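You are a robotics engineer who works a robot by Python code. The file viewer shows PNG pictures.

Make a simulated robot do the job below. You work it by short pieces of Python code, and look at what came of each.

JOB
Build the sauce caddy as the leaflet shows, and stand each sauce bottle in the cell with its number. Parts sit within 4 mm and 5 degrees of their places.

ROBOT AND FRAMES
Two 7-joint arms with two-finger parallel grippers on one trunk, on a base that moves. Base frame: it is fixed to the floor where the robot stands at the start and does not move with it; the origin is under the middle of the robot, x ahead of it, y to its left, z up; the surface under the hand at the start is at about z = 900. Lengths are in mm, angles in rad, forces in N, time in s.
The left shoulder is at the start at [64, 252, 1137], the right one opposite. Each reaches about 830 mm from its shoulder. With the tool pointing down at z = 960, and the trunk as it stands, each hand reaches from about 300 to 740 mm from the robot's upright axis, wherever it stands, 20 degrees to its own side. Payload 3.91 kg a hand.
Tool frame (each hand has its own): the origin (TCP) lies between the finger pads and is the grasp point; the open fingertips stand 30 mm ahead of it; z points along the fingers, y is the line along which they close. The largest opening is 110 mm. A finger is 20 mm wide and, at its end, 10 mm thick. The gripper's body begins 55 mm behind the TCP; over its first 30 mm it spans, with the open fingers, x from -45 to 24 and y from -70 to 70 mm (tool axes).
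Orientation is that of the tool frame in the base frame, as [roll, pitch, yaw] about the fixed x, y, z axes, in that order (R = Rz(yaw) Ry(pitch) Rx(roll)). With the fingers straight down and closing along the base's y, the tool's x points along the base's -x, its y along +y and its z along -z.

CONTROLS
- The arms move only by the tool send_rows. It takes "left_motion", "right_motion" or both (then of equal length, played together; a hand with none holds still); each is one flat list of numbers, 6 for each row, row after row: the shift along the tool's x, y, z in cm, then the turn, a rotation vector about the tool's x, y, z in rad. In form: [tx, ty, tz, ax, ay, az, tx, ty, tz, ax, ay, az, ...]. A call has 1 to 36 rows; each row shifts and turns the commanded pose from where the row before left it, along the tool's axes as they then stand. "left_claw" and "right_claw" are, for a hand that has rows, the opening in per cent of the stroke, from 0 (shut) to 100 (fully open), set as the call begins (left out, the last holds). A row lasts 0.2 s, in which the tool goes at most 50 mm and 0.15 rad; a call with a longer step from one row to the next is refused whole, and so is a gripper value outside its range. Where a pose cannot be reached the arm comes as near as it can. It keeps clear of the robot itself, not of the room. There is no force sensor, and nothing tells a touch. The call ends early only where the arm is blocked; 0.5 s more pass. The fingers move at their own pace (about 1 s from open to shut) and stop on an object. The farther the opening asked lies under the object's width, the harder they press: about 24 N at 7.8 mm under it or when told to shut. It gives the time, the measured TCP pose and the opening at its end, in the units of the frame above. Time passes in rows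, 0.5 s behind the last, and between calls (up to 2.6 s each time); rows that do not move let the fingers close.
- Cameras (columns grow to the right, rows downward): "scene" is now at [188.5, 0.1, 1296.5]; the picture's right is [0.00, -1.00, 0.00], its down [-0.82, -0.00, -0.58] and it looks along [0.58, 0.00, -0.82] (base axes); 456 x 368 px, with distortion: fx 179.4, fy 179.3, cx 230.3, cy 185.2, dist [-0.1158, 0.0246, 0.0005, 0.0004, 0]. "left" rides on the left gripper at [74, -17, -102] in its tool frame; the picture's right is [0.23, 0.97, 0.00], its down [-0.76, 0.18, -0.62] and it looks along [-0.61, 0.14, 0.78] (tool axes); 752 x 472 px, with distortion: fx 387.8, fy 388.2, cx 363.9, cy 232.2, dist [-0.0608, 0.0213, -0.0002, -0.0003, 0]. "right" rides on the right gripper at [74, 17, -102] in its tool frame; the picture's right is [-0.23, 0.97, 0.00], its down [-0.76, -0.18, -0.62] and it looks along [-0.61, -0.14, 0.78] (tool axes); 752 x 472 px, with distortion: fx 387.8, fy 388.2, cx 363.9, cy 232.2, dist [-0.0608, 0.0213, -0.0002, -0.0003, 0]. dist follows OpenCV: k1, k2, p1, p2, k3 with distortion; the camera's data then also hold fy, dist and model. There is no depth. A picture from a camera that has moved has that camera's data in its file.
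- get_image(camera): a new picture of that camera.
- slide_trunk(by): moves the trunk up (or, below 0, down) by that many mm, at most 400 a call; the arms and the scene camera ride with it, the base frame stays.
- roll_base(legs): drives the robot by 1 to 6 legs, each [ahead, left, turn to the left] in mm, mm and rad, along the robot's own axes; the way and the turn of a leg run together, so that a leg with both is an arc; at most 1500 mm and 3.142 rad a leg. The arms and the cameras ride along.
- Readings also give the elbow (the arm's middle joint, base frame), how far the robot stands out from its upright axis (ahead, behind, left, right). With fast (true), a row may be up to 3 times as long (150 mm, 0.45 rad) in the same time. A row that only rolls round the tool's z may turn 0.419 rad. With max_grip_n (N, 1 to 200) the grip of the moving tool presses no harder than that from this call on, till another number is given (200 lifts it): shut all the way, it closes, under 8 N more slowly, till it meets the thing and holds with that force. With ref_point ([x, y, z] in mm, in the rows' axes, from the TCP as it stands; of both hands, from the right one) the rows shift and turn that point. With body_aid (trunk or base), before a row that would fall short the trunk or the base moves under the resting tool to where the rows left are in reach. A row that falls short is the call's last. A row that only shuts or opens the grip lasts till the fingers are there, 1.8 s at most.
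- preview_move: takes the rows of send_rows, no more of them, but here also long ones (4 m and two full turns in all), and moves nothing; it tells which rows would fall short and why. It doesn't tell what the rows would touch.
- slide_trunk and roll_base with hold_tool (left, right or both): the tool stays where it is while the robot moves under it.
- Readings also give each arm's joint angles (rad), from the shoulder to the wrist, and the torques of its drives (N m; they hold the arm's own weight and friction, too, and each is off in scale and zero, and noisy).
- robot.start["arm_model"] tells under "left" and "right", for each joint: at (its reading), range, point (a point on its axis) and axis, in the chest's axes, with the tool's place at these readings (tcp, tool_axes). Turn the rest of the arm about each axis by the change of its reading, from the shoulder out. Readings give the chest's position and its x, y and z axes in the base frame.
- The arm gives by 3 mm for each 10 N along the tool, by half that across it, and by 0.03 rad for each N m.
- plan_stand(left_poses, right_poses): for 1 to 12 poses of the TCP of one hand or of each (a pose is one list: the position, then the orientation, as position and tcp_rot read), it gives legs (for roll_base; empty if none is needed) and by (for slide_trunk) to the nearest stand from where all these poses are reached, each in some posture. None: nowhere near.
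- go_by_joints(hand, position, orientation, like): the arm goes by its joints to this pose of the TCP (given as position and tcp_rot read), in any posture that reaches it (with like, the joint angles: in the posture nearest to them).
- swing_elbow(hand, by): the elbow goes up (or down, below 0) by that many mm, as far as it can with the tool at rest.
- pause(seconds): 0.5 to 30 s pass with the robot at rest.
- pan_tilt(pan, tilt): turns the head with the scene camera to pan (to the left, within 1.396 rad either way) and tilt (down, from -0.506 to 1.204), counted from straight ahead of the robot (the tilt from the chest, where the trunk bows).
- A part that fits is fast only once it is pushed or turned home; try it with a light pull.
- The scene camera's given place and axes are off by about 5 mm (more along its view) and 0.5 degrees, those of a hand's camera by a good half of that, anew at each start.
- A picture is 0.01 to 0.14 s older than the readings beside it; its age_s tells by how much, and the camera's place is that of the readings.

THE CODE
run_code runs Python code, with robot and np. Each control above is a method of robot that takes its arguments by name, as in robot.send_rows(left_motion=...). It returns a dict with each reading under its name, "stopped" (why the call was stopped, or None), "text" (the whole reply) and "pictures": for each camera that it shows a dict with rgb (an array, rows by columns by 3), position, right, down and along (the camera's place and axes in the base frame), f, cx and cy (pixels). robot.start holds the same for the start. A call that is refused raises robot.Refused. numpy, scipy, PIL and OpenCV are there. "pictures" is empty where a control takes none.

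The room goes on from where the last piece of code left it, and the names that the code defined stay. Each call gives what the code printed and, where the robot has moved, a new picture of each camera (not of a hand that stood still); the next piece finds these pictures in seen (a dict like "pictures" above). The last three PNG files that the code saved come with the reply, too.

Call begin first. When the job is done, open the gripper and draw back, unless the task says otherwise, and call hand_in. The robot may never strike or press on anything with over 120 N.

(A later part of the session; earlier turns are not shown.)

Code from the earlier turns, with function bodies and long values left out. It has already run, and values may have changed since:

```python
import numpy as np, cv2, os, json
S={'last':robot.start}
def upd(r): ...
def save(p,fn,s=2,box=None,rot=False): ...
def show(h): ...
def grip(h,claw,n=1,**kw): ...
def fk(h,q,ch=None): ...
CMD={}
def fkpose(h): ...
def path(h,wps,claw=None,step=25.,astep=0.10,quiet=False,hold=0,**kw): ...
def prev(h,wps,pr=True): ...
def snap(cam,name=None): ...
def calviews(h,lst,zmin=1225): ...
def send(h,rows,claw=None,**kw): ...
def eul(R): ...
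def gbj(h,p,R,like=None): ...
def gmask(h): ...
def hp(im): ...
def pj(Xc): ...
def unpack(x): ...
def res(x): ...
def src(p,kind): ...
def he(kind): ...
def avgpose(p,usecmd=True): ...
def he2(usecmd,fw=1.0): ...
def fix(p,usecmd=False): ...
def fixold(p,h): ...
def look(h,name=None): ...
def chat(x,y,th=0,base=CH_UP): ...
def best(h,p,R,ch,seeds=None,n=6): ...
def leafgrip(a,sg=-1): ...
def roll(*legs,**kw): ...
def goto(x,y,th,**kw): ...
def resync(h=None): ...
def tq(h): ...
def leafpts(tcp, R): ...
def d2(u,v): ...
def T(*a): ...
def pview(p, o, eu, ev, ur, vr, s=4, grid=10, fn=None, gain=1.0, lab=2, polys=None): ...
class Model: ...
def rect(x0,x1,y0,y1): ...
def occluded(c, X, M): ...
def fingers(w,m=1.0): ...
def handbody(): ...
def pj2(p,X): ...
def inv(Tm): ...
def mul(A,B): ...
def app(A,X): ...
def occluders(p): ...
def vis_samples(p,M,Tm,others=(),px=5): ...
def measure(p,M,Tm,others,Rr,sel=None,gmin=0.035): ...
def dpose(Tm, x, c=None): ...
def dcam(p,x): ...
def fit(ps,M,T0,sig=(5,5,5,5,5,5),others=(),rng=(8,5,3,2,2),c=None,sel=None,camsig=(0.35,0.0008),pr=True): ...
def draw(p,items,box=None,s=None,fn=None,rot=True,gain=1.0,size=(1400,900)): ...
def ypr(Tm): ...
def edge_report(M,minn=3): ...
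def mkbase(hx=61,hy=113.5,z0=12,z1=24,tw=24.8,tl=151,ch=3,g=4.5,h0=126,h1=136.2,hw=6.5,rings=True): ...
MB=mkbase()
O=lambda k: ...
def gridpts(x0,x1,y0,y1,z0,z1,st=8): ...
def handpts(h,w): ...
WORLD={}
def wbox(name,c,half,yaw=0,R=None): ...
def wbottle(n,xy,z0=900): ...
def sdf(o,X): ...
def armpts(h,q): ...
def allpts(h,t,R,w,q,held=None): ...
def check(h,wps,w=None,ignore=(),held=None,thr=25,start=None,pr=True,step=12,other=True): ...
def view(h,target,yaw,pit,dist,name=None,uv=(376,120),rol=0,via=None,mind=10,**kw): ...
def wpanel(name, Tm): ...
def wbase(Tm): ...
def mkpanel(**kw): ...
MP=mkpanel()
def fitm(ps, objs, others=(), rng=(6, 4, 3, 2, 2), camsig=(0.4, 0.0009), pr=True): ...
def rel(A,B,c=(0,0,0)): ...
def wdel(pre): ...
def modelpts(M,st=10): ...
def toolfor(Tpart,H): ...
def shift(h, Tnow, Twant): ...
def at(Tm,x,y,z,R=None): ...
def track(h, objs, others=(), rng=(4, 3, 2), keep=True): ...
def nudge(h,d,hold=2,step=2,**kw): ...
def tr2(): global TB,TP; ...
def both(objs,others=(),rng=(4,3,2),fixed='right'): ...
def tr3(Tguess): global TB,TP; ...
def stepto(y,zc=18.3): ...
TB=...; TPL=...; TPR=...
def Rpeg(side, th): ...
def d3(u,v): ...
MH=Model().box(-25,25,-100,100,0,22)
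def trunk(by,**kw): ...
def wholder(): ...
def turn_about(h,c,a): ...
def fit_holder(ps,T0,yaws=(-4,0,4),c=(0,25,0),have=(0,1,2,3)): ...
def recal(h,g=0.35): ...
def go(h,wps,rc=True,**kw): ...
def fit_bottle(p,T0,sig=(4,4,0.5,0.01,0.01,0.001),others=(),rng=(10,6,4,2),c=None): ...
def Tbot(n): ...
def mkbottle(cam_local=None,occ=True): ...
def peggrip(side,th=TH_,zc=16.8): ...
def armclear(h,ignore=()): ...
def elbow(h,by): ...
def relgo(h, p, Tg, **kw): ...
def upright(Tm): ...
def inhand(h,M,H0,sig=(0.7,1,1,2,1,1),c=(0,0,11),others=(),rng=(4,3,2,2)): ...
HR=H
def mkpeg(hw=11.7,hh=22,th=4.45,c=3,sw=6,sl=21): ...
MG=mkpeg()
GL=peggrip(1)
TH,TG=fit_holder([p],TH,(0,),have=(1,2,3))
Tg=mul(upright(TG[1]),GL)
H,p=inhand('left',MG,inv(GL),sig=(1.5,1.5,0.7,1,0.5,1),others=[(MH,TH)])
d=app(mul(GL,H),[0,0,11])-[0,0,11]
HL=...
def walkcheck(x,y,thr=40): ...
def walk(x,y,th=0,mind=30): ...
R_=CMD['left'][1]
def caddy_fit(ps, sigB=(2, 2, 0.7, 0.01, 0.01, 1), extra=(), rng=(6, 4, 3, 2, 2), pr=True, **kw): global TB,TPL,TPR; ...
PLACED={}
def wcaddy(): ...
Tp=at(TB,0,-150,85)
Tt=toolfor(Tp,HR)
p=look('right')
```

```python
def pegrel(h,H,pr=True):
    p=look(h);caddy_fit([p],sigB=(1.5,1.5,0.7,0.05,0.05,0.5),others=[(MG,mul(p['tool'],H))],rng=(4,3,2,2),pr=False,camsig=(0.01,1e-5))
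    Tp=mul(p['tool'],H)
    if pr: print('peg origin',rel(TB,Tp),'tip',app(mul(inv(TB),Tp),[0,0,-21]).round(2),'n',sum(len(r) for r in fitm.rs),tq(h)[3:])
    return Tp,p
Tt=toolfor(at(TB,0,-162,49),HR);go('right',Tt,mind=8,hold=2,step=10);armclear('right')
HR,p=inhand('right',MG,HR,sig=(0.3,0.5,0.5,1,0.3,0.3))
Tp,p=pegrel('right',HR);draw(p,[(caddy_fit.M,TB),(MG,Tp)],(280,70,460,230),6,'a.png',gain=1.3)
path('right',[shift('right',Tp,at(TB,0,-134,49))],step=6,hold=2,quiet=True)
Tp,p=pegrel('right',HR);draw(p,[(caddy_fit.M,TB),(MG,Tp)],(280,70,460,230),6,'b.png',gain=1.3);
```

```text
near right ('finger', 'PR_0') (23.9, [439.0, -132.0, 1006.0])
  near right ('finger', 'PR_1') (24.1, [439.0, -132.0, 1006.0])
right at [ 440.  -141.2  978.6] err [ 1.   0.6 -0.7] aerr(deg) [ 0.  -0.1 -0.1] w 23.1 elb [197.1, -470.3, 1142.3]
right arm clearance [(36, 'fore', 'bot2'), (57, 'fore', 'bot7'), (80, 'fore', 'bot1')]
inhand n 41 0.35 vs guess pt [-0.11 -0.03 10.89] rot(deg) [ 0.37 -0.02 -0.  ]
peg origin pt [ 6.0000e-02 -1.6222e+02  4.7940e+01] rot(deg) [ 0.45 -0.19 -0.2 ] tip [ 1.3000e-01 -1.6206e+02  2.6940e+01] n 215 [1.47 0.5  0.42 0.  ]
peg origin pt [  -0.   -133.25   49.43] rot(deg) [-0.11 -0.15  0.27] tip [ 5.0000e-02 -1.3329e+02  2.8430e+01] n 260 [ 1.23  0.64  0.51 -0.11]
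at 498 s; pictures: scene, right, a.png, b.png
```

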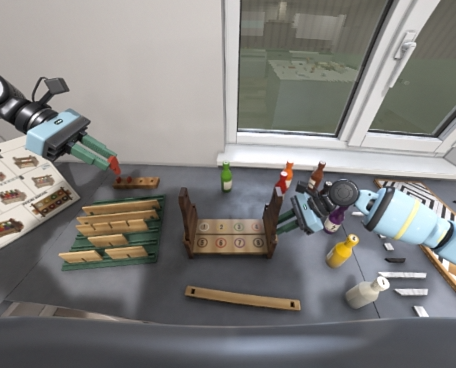

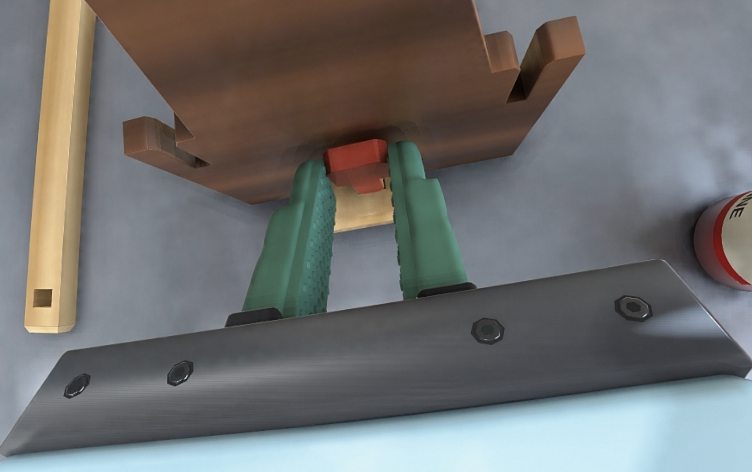

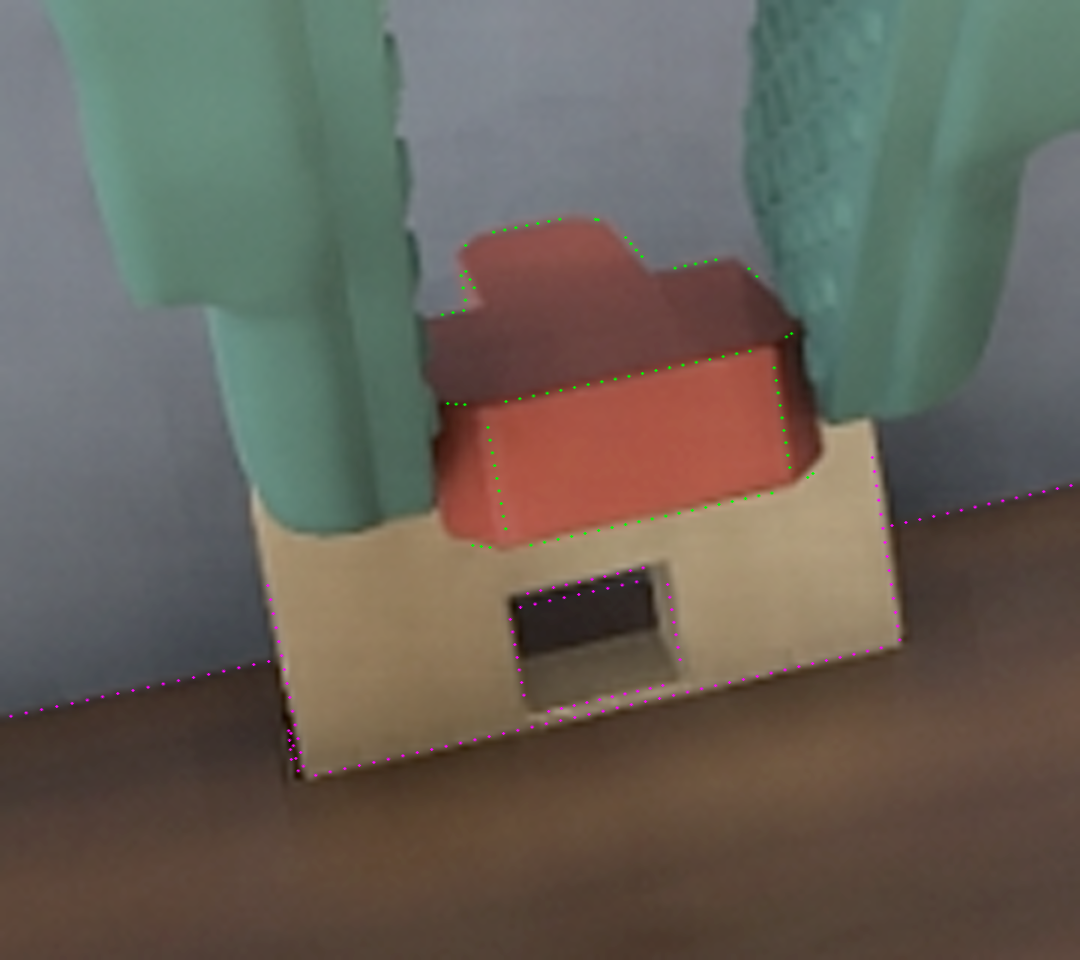

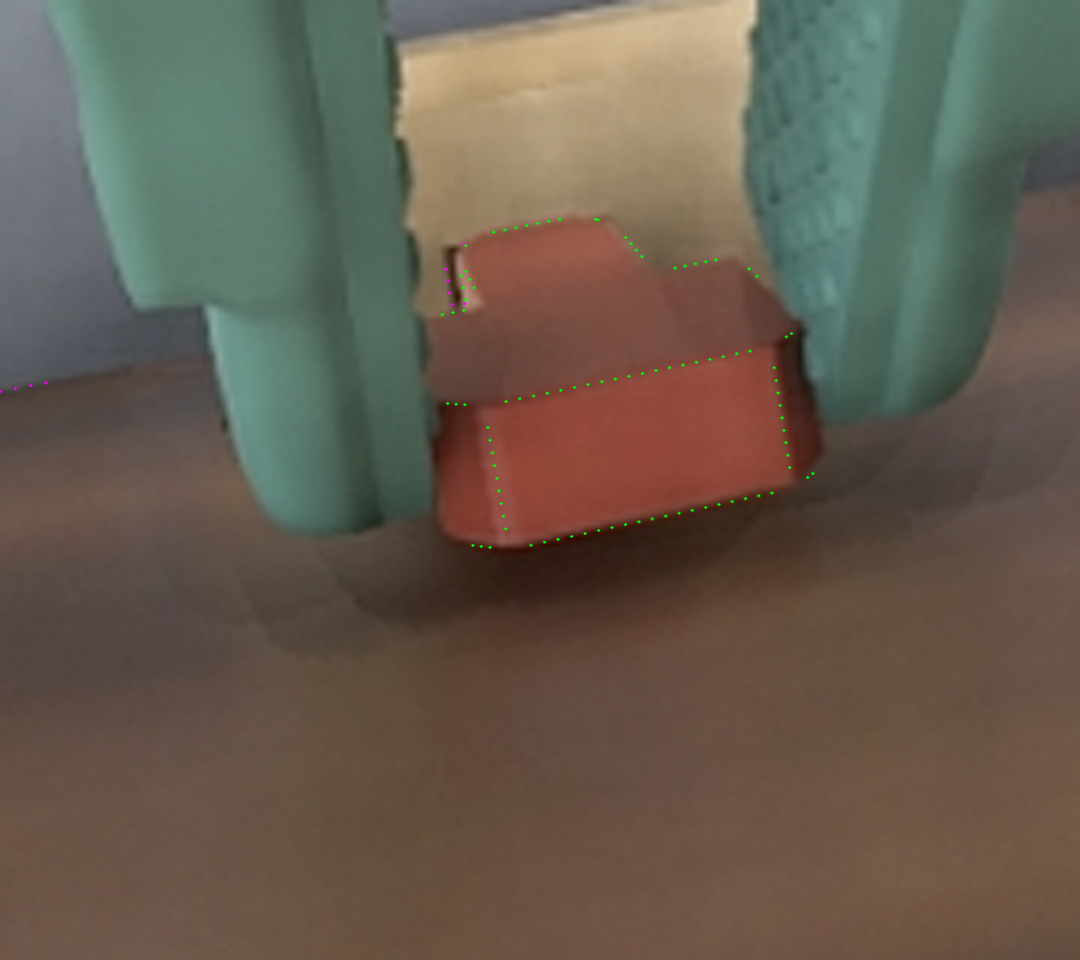

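```python
TSIG=np.array([0.5,0.5,0.35,0.3,0.08,0.08,0.04])
def force(h,t0,pt=(0,0,25)):
    # force that the surroundings put on the hand (N), from the change of the drive torques
    t,R,pts,ax=fk(h,S['last'][h+'_joint angles']);J=np.cross(ax,(t+R@np.array(pt,float))-pts)/1000
    F=np.linalg.lstsq(J/TSIG[:,None],(tq(h)-t0)/TSIG,rcond=None)[0];return (-F).round(1)
def insert_peg(h,H,side,y0,zs,ztop=24,fmax=9,x0=0,relf=None):
    relf=relf or pegrel
    Tp,p=relf(h,H,False);t0=None
    for z in zs:
        cur=app(mul(inv(TB),Tp),[0,0,-15])+[0,0,15];ins=cur[2]-21<ztop-3
        g=0.3 if ins else 0.9
        nudge(h,TB[1]@np.array([g*(x0-cur[0]),g*(side*y0-cur[1]),z-cur[2]]),step=1.5)
        if t0 is None: t0=tq(h)
        Tp,p=relf(h,H,False);F=force(h,t0);print(z,(app(mul(inv(TB),Tp),[0,0,-15])+[0,0,15]).round(2),'F',F,'TB',TB[0].round(1))
        if np.linalg.norm(F)>fmax: print('force');break
    insert_peg.t0=t0;return Tp,p
Tp,p=insert_peg('right',HR,-1,131.7,[47,46,44,42,39])
H,p=inhand('right',MG,HR,sig=(0.3,1,1,3,0.3,0.3),others=[(MB,TB)]);draw(p,[(caddy_fit.M,TB),(MG,Tp)],(280,70,460,230),6,'b.png',gain=1.3);
```

```text
47 [ 1.2000e-01 -1.3234e+02  4.7220e+01] F [-0. -0. -0.] TB [438.1  46.  899.5]
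46 [ 1.2000e-01 -1.3234e+02  4.6060e+01] F [-0.9 -0.2 -0.2] TB [439.2  45.8 899.1]
44 [   0.23 -131.63   43.8 ] F [-0.3 -1.2  1.2] TB [438.7  46.  899.2]
42 [  -0.71 -130.49   41.6 ] F [-0.1 -0.5  0.5] TB [439.4  46.2 899.4]
39 [  -0.24 -131.32   38.92] F [-0.1 -0.6 -0.4] TB [438.8  45.7 899.3]
inhand n 29 0.19 vs guess pt [-0.06 -0.08 11.07] rot(deg) [ 0.51 -0.01  0.  ]
at 503 s; pictures: scene, right, b.png
```

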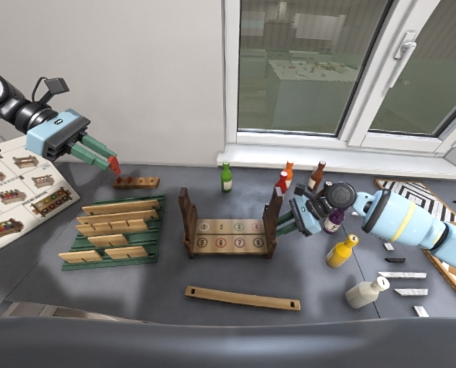

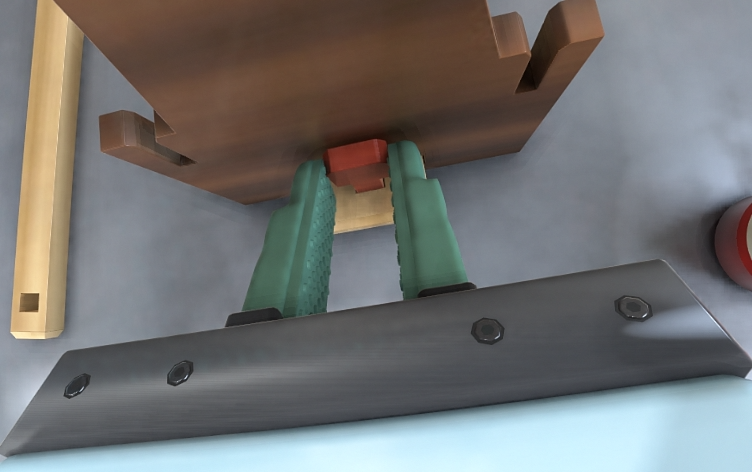

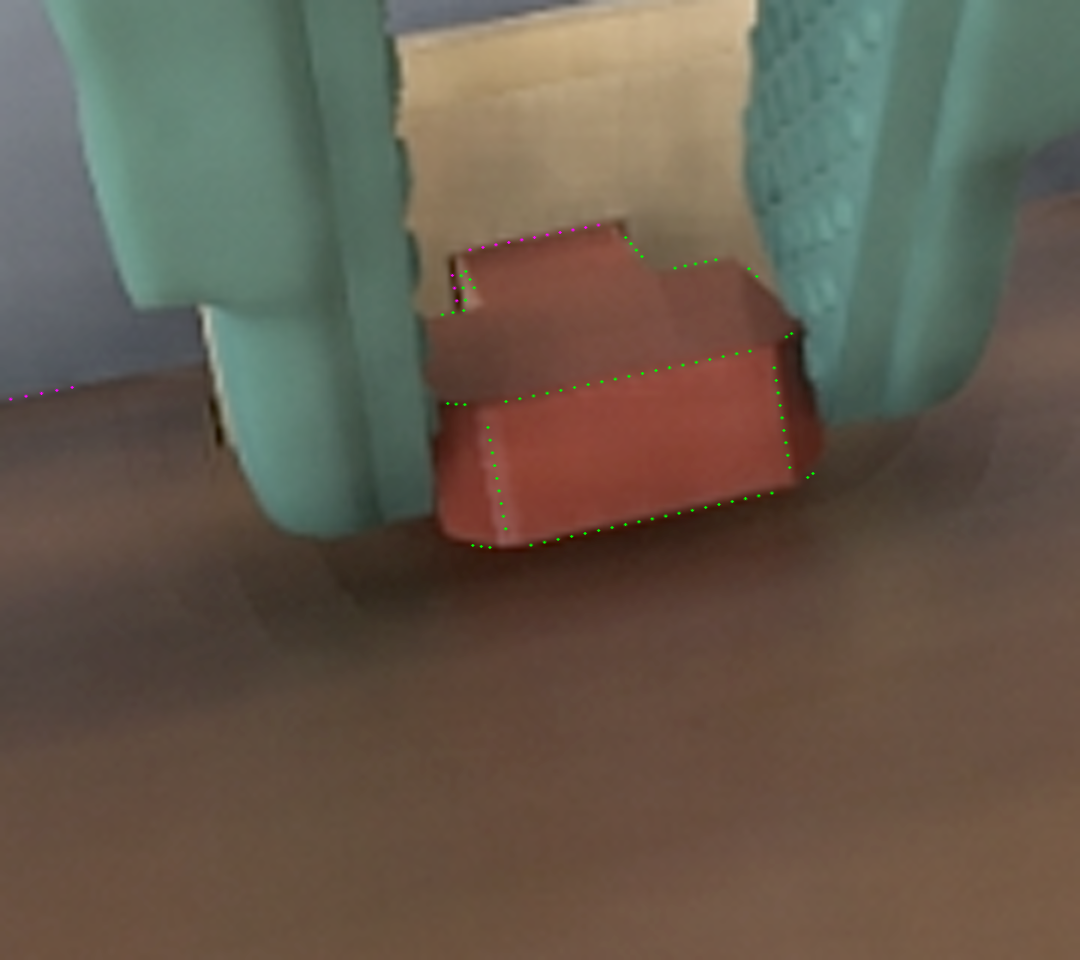

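```python
import inspect
r=insert_peg('right',HR,-1,131.5,[36,32,28,26,25,24])
p=look('right','pegR_in'); save(p,'/tmp/a.png',s=2)
```

```text
36 [  -0.21 -131.71   36.56] F [-0. -0. -0.] TB [439.2  45.7 899. ]
32 [-1.0000e-01 -1.3165e+02  3.1510e+01] F [ 0.4 -1.2 -0.1] TB [438.5  46.4 898.6]
28 [  -0.16 -131.63   28.11] F [ 0.4 -0.5 -0.8] TB [438.5  45.5 898.7]
26 [  -0.2  -131.58   27.15] F [ 0.1 -0.5 -1. ] TB [438.7  46.1 899. ]
25 [  -0.62 -131.43   24.8 ] F [0.6 1.3 1.6] TB [439.3  45.3 899.6]
24 [  -0.61 -131.5    24.81] F [0.5 2.2 1.5] TB [439.4  45.4 899.7]
at 509 s; pictures: scene, right, a.png
```

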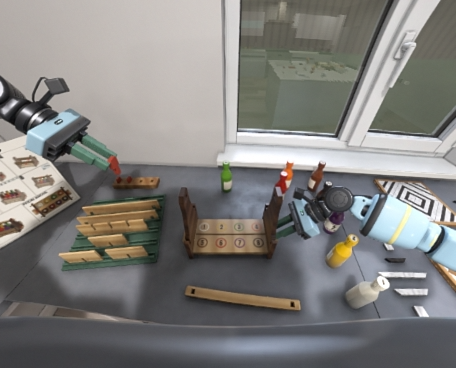

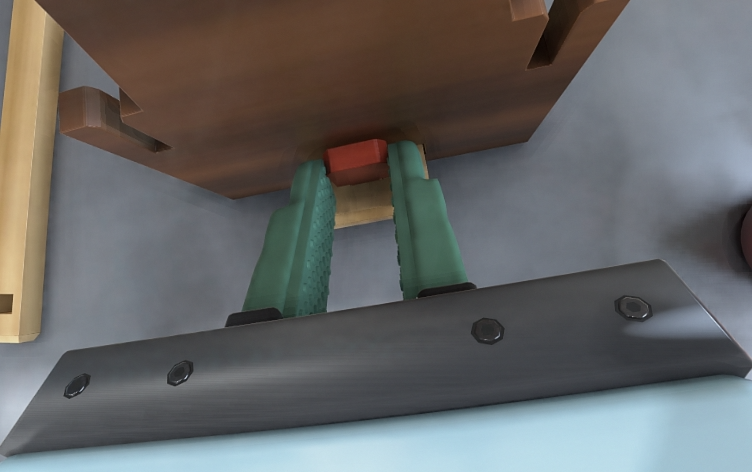

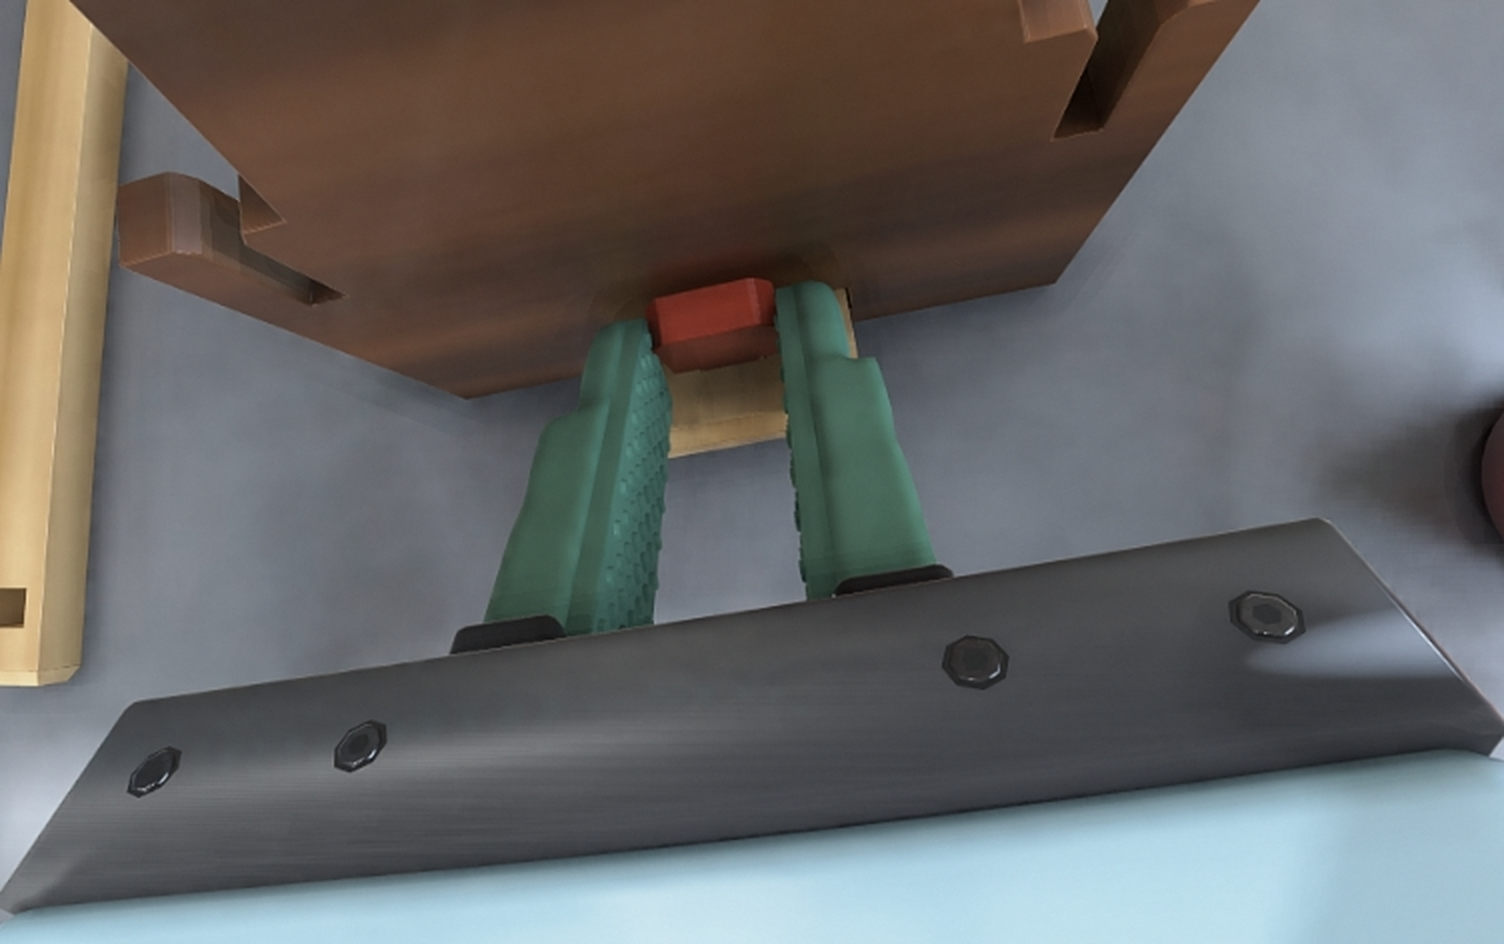

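```python
t0=tq('right')
for i in range(3):
    nudge('right',[0,0,-0.8])
    print(np.round(force('right',t0),1), np.round(fkpose('right')[0],2))
    pegrel('right',HR)
p=look('right','pegR_in2'); save(p,'/tmp/a.png',s=5,box=(290,100,470,240))
```

```text
[-0.  -2.5  1.5] [ 438.21 -110.72  956.24]
peg origin pt [  -0.6  -131.63   24.91] rot(deg) [0.28 0.15 0.25] tip [  -0.65 -131.53    3.91] n 329 [ 1.56  0.11  0.12 -0.13]
[-0.2 -2.7  3.3] [ 438.36 -111.    955.87]
peg origin pt [  -0.55 -131.61   24.9 ] rot(deg) [0.36 0.1  0.26] tip [  -0.59 -131.48    3.9 ] n 331 [ 0.93 -0.06 -0.02 -0.05]
[-1.  -2.8  5.7] [ 437.92 -109.71  956.14]
peg origin pt [  -0.52 -131.53   24.79] rot(deg) [0.54 0.1  0.25] tip [  -0.56 -131.33    3.79] n 329 [ 0.24 -0.34 -0.06 -0.04]
at 511 s; pictures: scene, a.png
```

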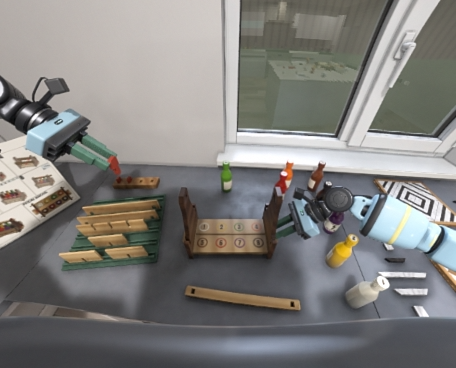

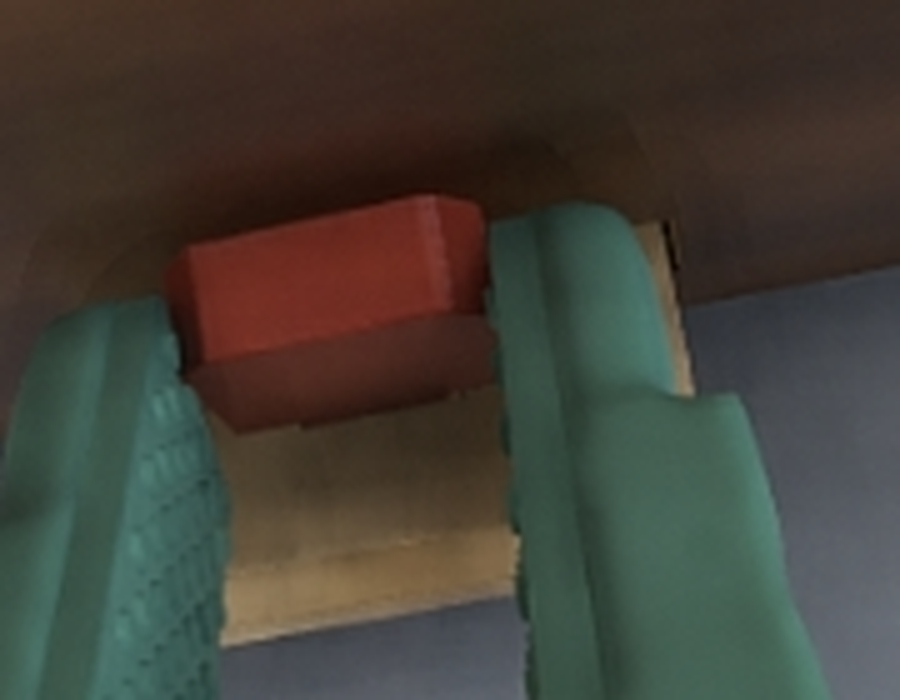

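```python
nudge('right',[0,0,2.0])
grip('right',33,2)
p0,R0=CMD['right']
go('right',[(p0+np.array([0,-25,20]),R0)],ignore=['base_p','base_t']+[k for k in WORLD if k.startswith('PR')],mind=2,step=8)
p=look('right','pegR_done'); save(p,'/tmp/a.png',s=4,box=(250,40,500,240))
print(armclear('right'))
```

```text
right w 36.2
  near right ('fore', 'bot2') (14.0, [439.0, -119.0, 961.0])
  near right ('wrist', 'bot7') (18.2, [439.0, -119.0, 961.0])
right at [ 439.4 -135.5  973. ] err [ 0.   0.4 -0.9] aerr(deg) [-0.1  0.1  0.2] w 36.2 elb [203.1, -461.1, 1139.2]
right arm clearance [(30, 'fore', 'bot2'), (51, 'fore', 'bot7'), (76, 'fore', 'bot1')]
None
at 514 s; pictures: scene, right, a.png
```

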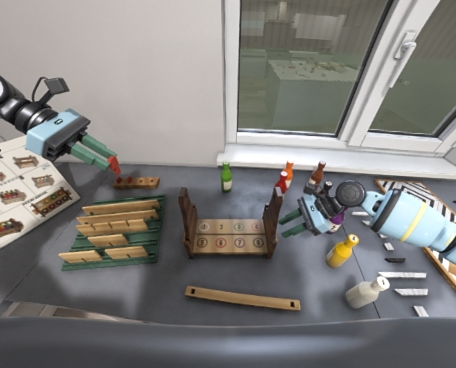

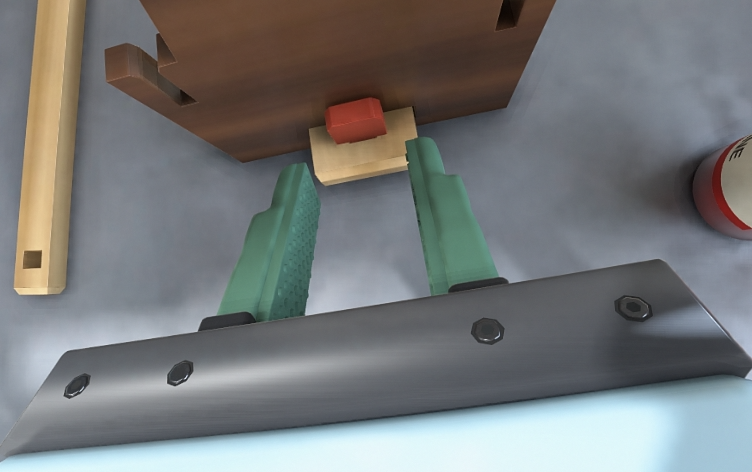

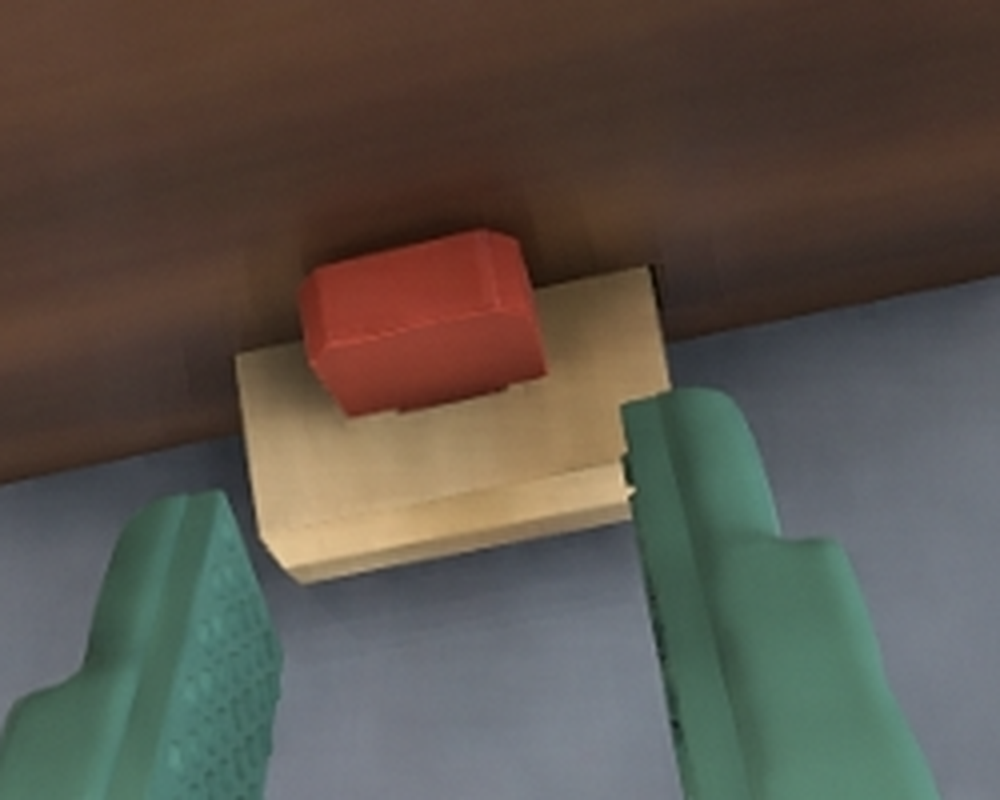

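```python
PLACED['pegBR']=(MG,(np.array([0,-131.5,24.3]),np.eye(3))) if True else None
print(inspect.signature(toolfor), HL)
Tg=mul((CMD['right'][0],CMD['right'][1]),HR); print(np.round(Tg[1],2))
Tg=mul((CMD['left'][0],CMD['left'][1]),HL); print(np.round(Tg[1],2))
p0,R0=CMD['right']
go('right',[(p0+np.array([0,-25,120]),R0),(p0+np.array([0,-60,260]),R0)],mind=5)
```

```text
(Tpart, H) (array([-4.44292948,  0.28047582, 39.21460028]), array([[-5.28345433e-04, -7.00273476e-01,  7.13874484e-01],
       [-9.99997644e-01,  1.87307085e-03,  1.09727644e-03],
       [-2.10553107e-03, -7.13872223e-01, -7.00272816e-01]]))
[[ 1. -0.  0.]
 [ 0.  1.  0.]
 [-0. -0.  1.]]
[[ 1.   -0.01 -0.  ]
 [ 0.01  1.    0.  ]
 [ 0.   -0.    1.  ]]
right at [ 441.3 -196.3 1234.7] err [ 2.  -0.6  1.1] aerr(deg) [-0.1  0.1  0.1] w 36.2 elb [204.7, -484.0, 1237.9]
at 516 s; pictures: scene, right
```

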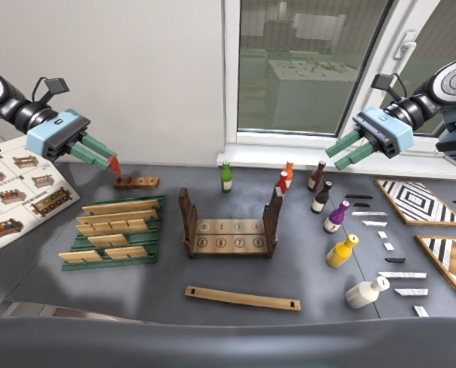

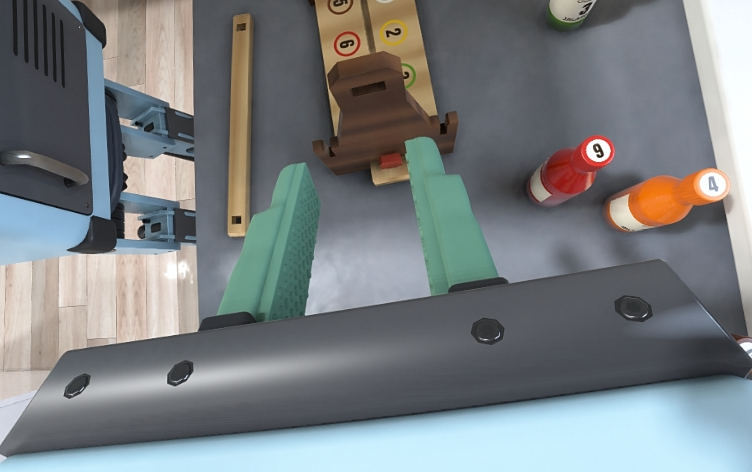

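```python
p1=toolfor(at(TB,0,+175,170),HL)
p2=toolfor(at(TB,0,+155,85),HL)
go('left',[p1,p2],mind=8)
armclear('left')
pegrel('left',HL)
p=look('left','pegL_a'); 
draw(p,[(MB,TB),(MP,TPL),(MG,mul(p['tool'],HL))],fn='/tmp/a.png',rot=False)
```

```text
left at [ 440.8  225.  1014.3] err [ 1.6 -0.5 -1. ] aerr(deg) [-0.3 -0.2 -0. ] w 23.0 elb [214.0, 568.8, 1164.9]
left arm clearance [(124, 'fore', 'crossM'), (125, 'fore', 'crossR'), (126, 'fore', 'crossL')]
peg origin pt [5.0000e-02 1.5591e+02 8.4550e+01] rot(deg) [-0.26 -0.23  0.16] tip [1.4000e-01 1.5581e+02 6.3550e+01] n 199 [ 1.83  0.48  0.44 -0.02]
at 519 s; pictures: scene, left, a.png
```

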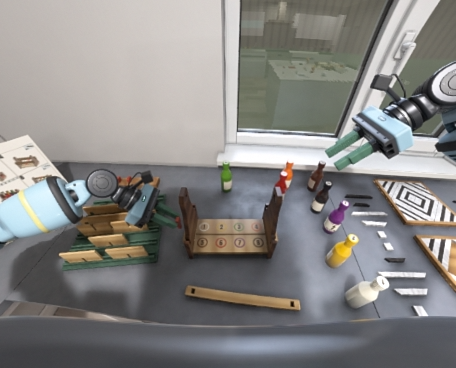

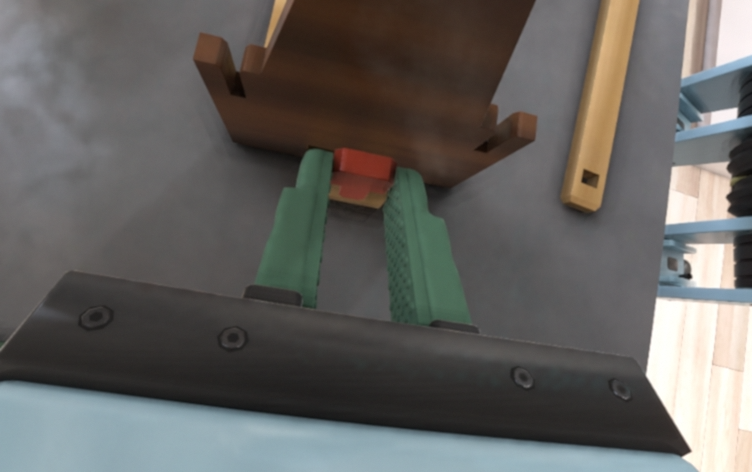

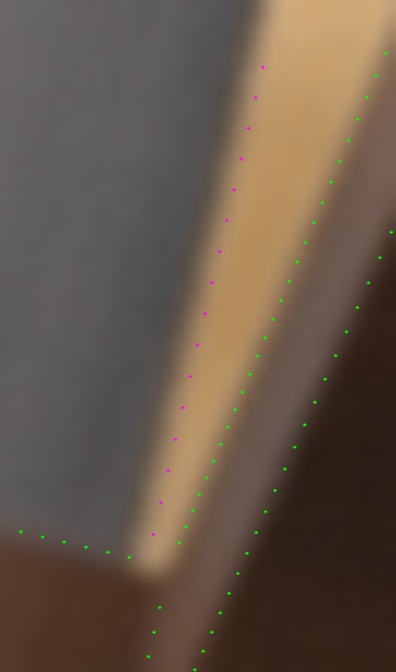

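```python
go('left',[toolfor(at(TB,0,+164,52),HL)],mind=2,step=8)
pegrel('left',HL)
p=look('left','pegL_b'); 
draw(p,[(MB,TB),(MP,TPL),(MG,mul(p['tool'],HL))],box=(270,60,470,230),s=5,fn='/tmp/a.png',rot=False)
save(p,'/tmp/b.png',s=5,box=(270,60,470,230))
```

```text
near left ('body', 'long') (23.2, [441.0, 233.0, 982.0])
left at [441.1 232.2 981.4] err [ 0.6 -0.7 -0.4] aerr(deg) [-0.1 -0.1  0.2] w 23.0 elb [210.0, 567.0, 1155.4]
peg origin pt [  0.82 163.52  51.41] rot(deg) [-0.14 -0.12  0.3 ] tip [  0.86 163.47  30.41] n 209 [ 2.38  0.47  0.46 -0.05]
at 520 s; pictures: scene, left, a.png, b.png
```

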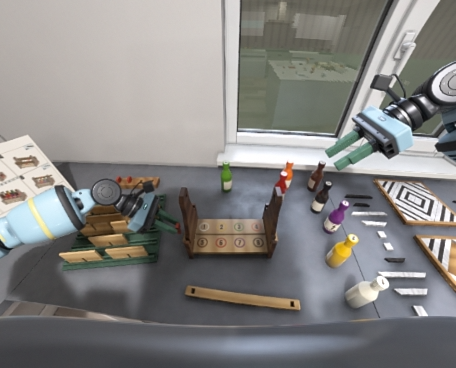

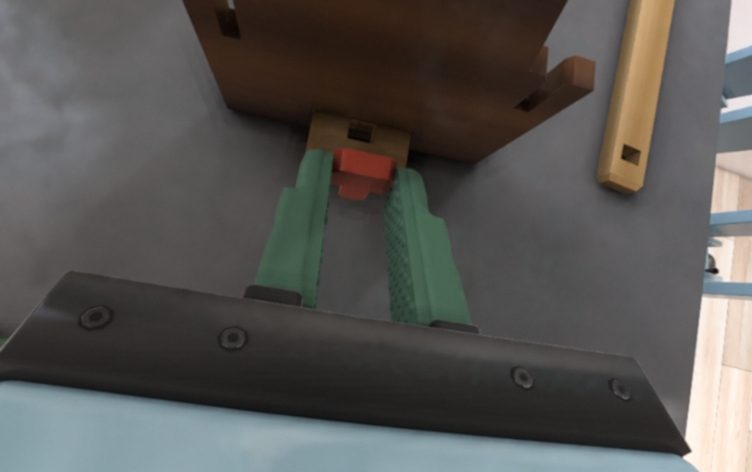

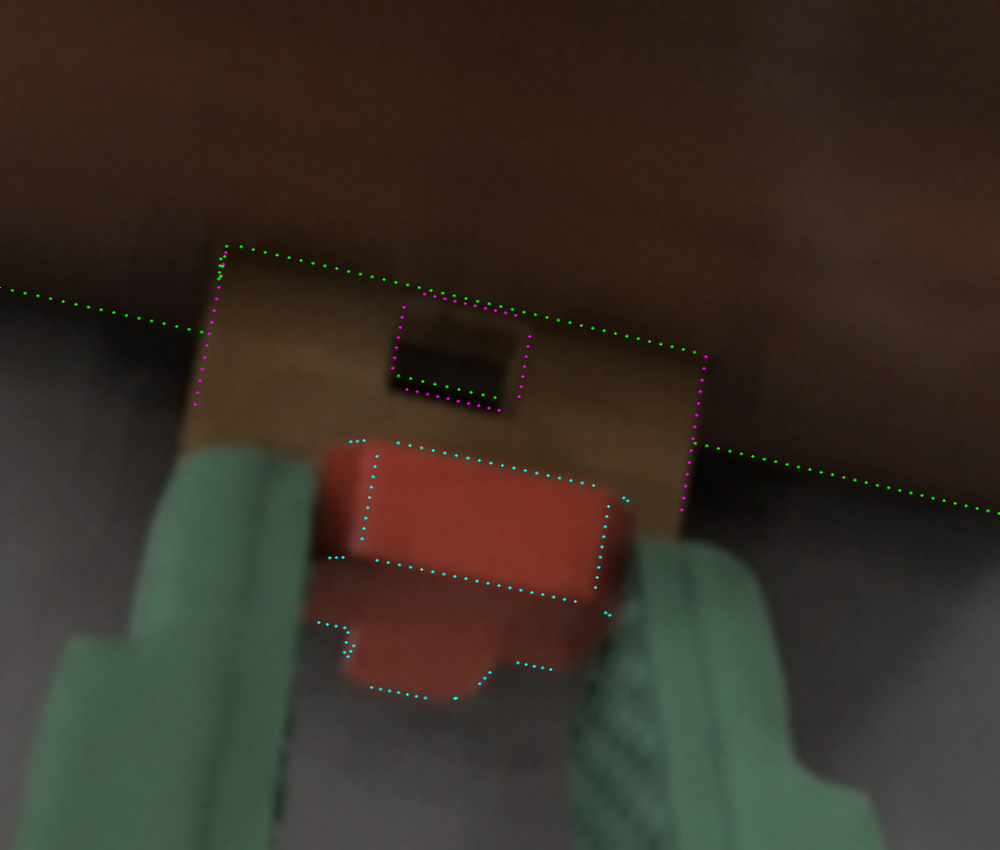

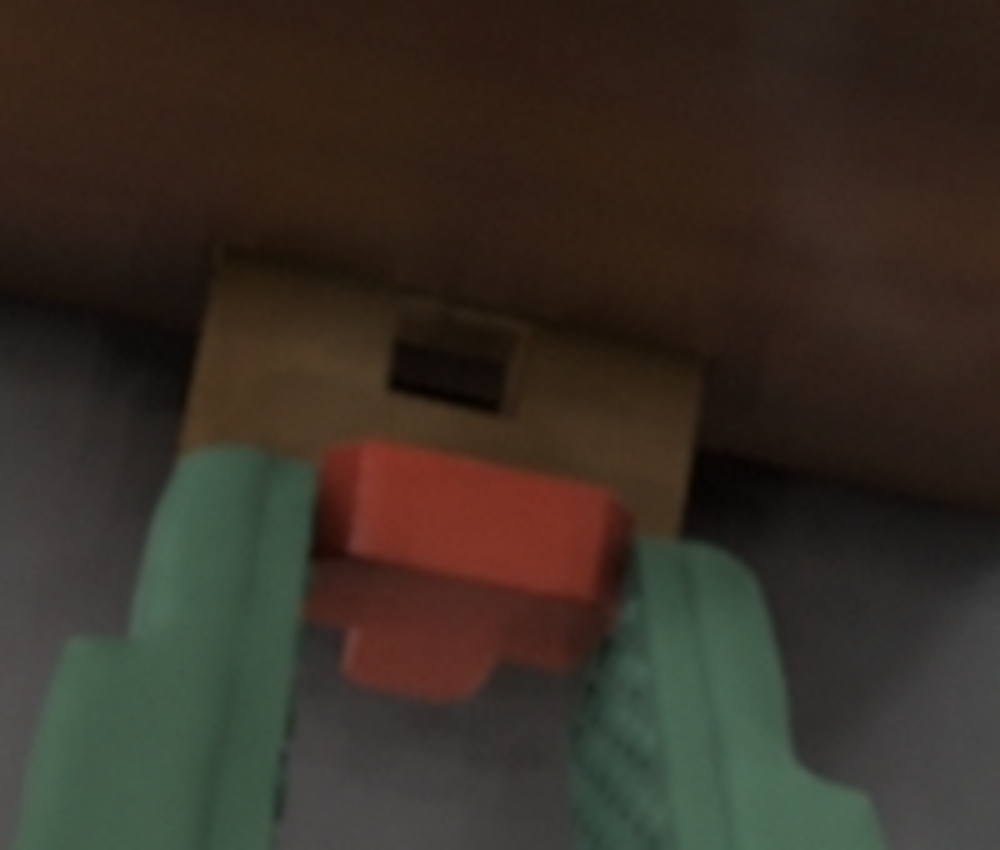

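```python
ign=['base_p','base_t']+[k for k in WORLD if k.startswith('PL')]
go('left',[toolfor(at(TB,0,+134.5,50),HL)],mind=2,step=6,ignore=ign)
pegrel('left',HL)
r=insert_peg('left',HL,+1,131.7,[48,46,44,42,39],x0=0.3)
p=look('left','pegL_c'); 
save(p,'/tmp/b.png',s=5,box=(270,90,470,250))
```

```text
left at [441.  202.6 980.1] err [ 0.6 -1.1  0.5] aerr(deg) [-0.2 -0.2  0.3] w 23.0 elb [223.4, 556.2, 1148.2]
peg origin pt [ -0.43 134.35  49.96] rot(deg) [-0.22 -0.2   0.31] tip [ -0.36 134.27  28.96] n 227 [ 2.02  0.64  0.43 -0.14]
48 [  0.83 132.67  47.87] F [-0. -0. -0.] TB [438.9  44.2 899.9]
46 [ -0.19 131.73  45.45] F [ 0.1 -0.2  0.1] TB [438.8  43.9 899.7]
44 [  0.57 131.67  43.71] F [ 0.1 -1.1 -0.6] TB [439.6  43.9 899.7]
42 [  0.46 131.75  42.8 ] F [-0.  -0.2  0. ] TB [438.6  44.4 899.4]
39 [  0.6  130.99  38.17] F [-0.1 -0.2  0.2] TB [439.7  43.7 899.7]
at 527 s; pictures: scene, left, b.png
```

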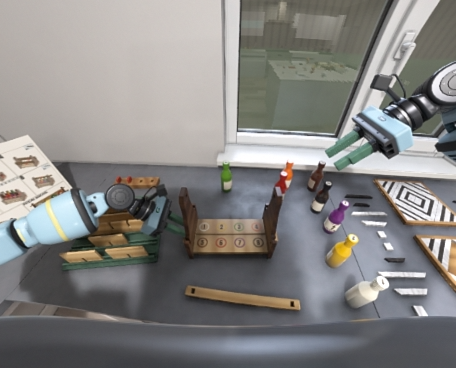

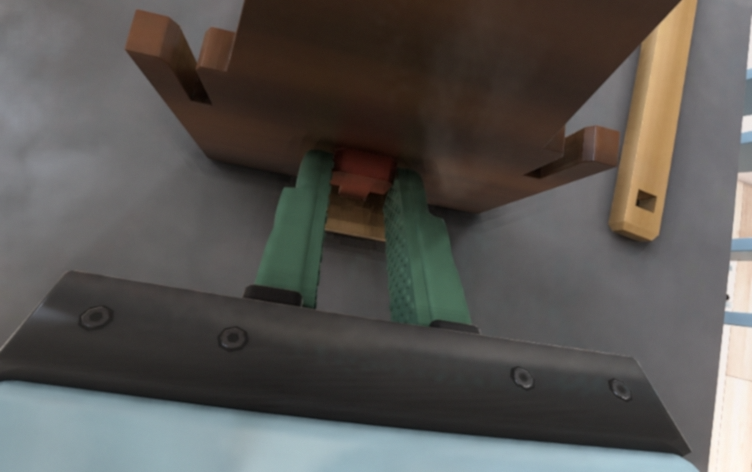

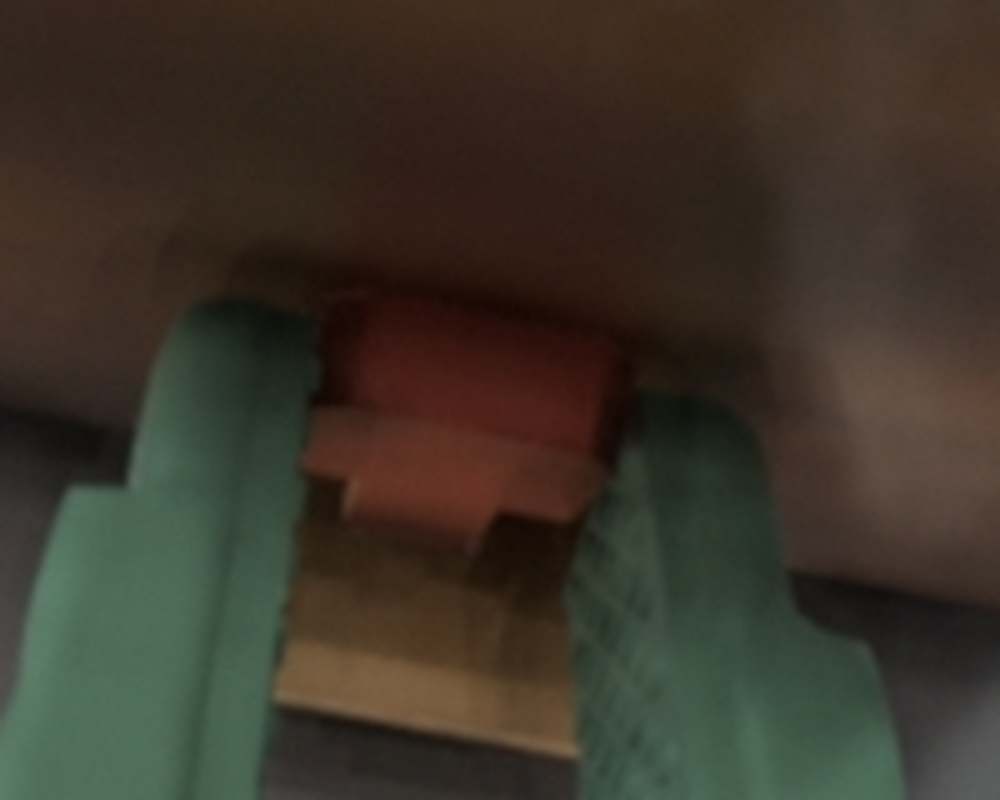

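```python
t0=tq('left')
r=insert_peg('left',HL,+1,131.6,[35,31,28,26,24.5,24],x0=0.3)
for i in range(3):
    nudge('left',[0,0,-0.8])
    F=force('left',t0); print(np.round(F,1), np.round(fkpose('left')[0],2))
    pegrel('left',HL)
    if F[2]>6: break
p=look('left','pegL_d'); 
save(p,'/tmp/b.png',s=5,box=(270,90,470,250))
```

```text
35 [  0.83 131.9   34.59] F [-0. -0. -0.] TB [438.6  43.6 900. ]
31 [  0.8  130.85  31.5 ] F [-0.  -0.  -0.1] TB [439.1  43.7 900.1]
28 [-1.1000e-01  1.3093e+02  2.8520e+01] F [0.  0.3 0.1] TB [439.3  43.8 898.9]
26 [  0.75 131.91  25.84] F [-0.3  0.  -0.1] TB [439.7  43.9 899. ]
24.5 [  0.79 131.87  25.91] F [-0.3 -0.8 -0.7] TB [439.9  44.  899. ]
24 [  0.41 131.28  24.66] F [ 0.2 -0.2  2.8] TB [440.5  43.5 899.3]
[ 0.1 -0.6  4.3] [441.44 200.77 953.34]
peg origin pt [  0.47 131.3   24.55] rot(deg) [-0.43 -0.35 -0.27] tip [  0.6  131.14   3.55] n 357 [ 1.63  0.06  0.03 -0.01]
[-0.8  0.2  8.3] [440.93 200.96 954.9 ]
peg origin pt [  0.47 131.28  24.44] rot(deg) [-0.61 -0.46 -0.28] tip [  0.64 131.06   3.44] n 347 [ 0.81 -0.32 -0.09 -0.06]
at 534 s; pictures: scene, left, b.png
```

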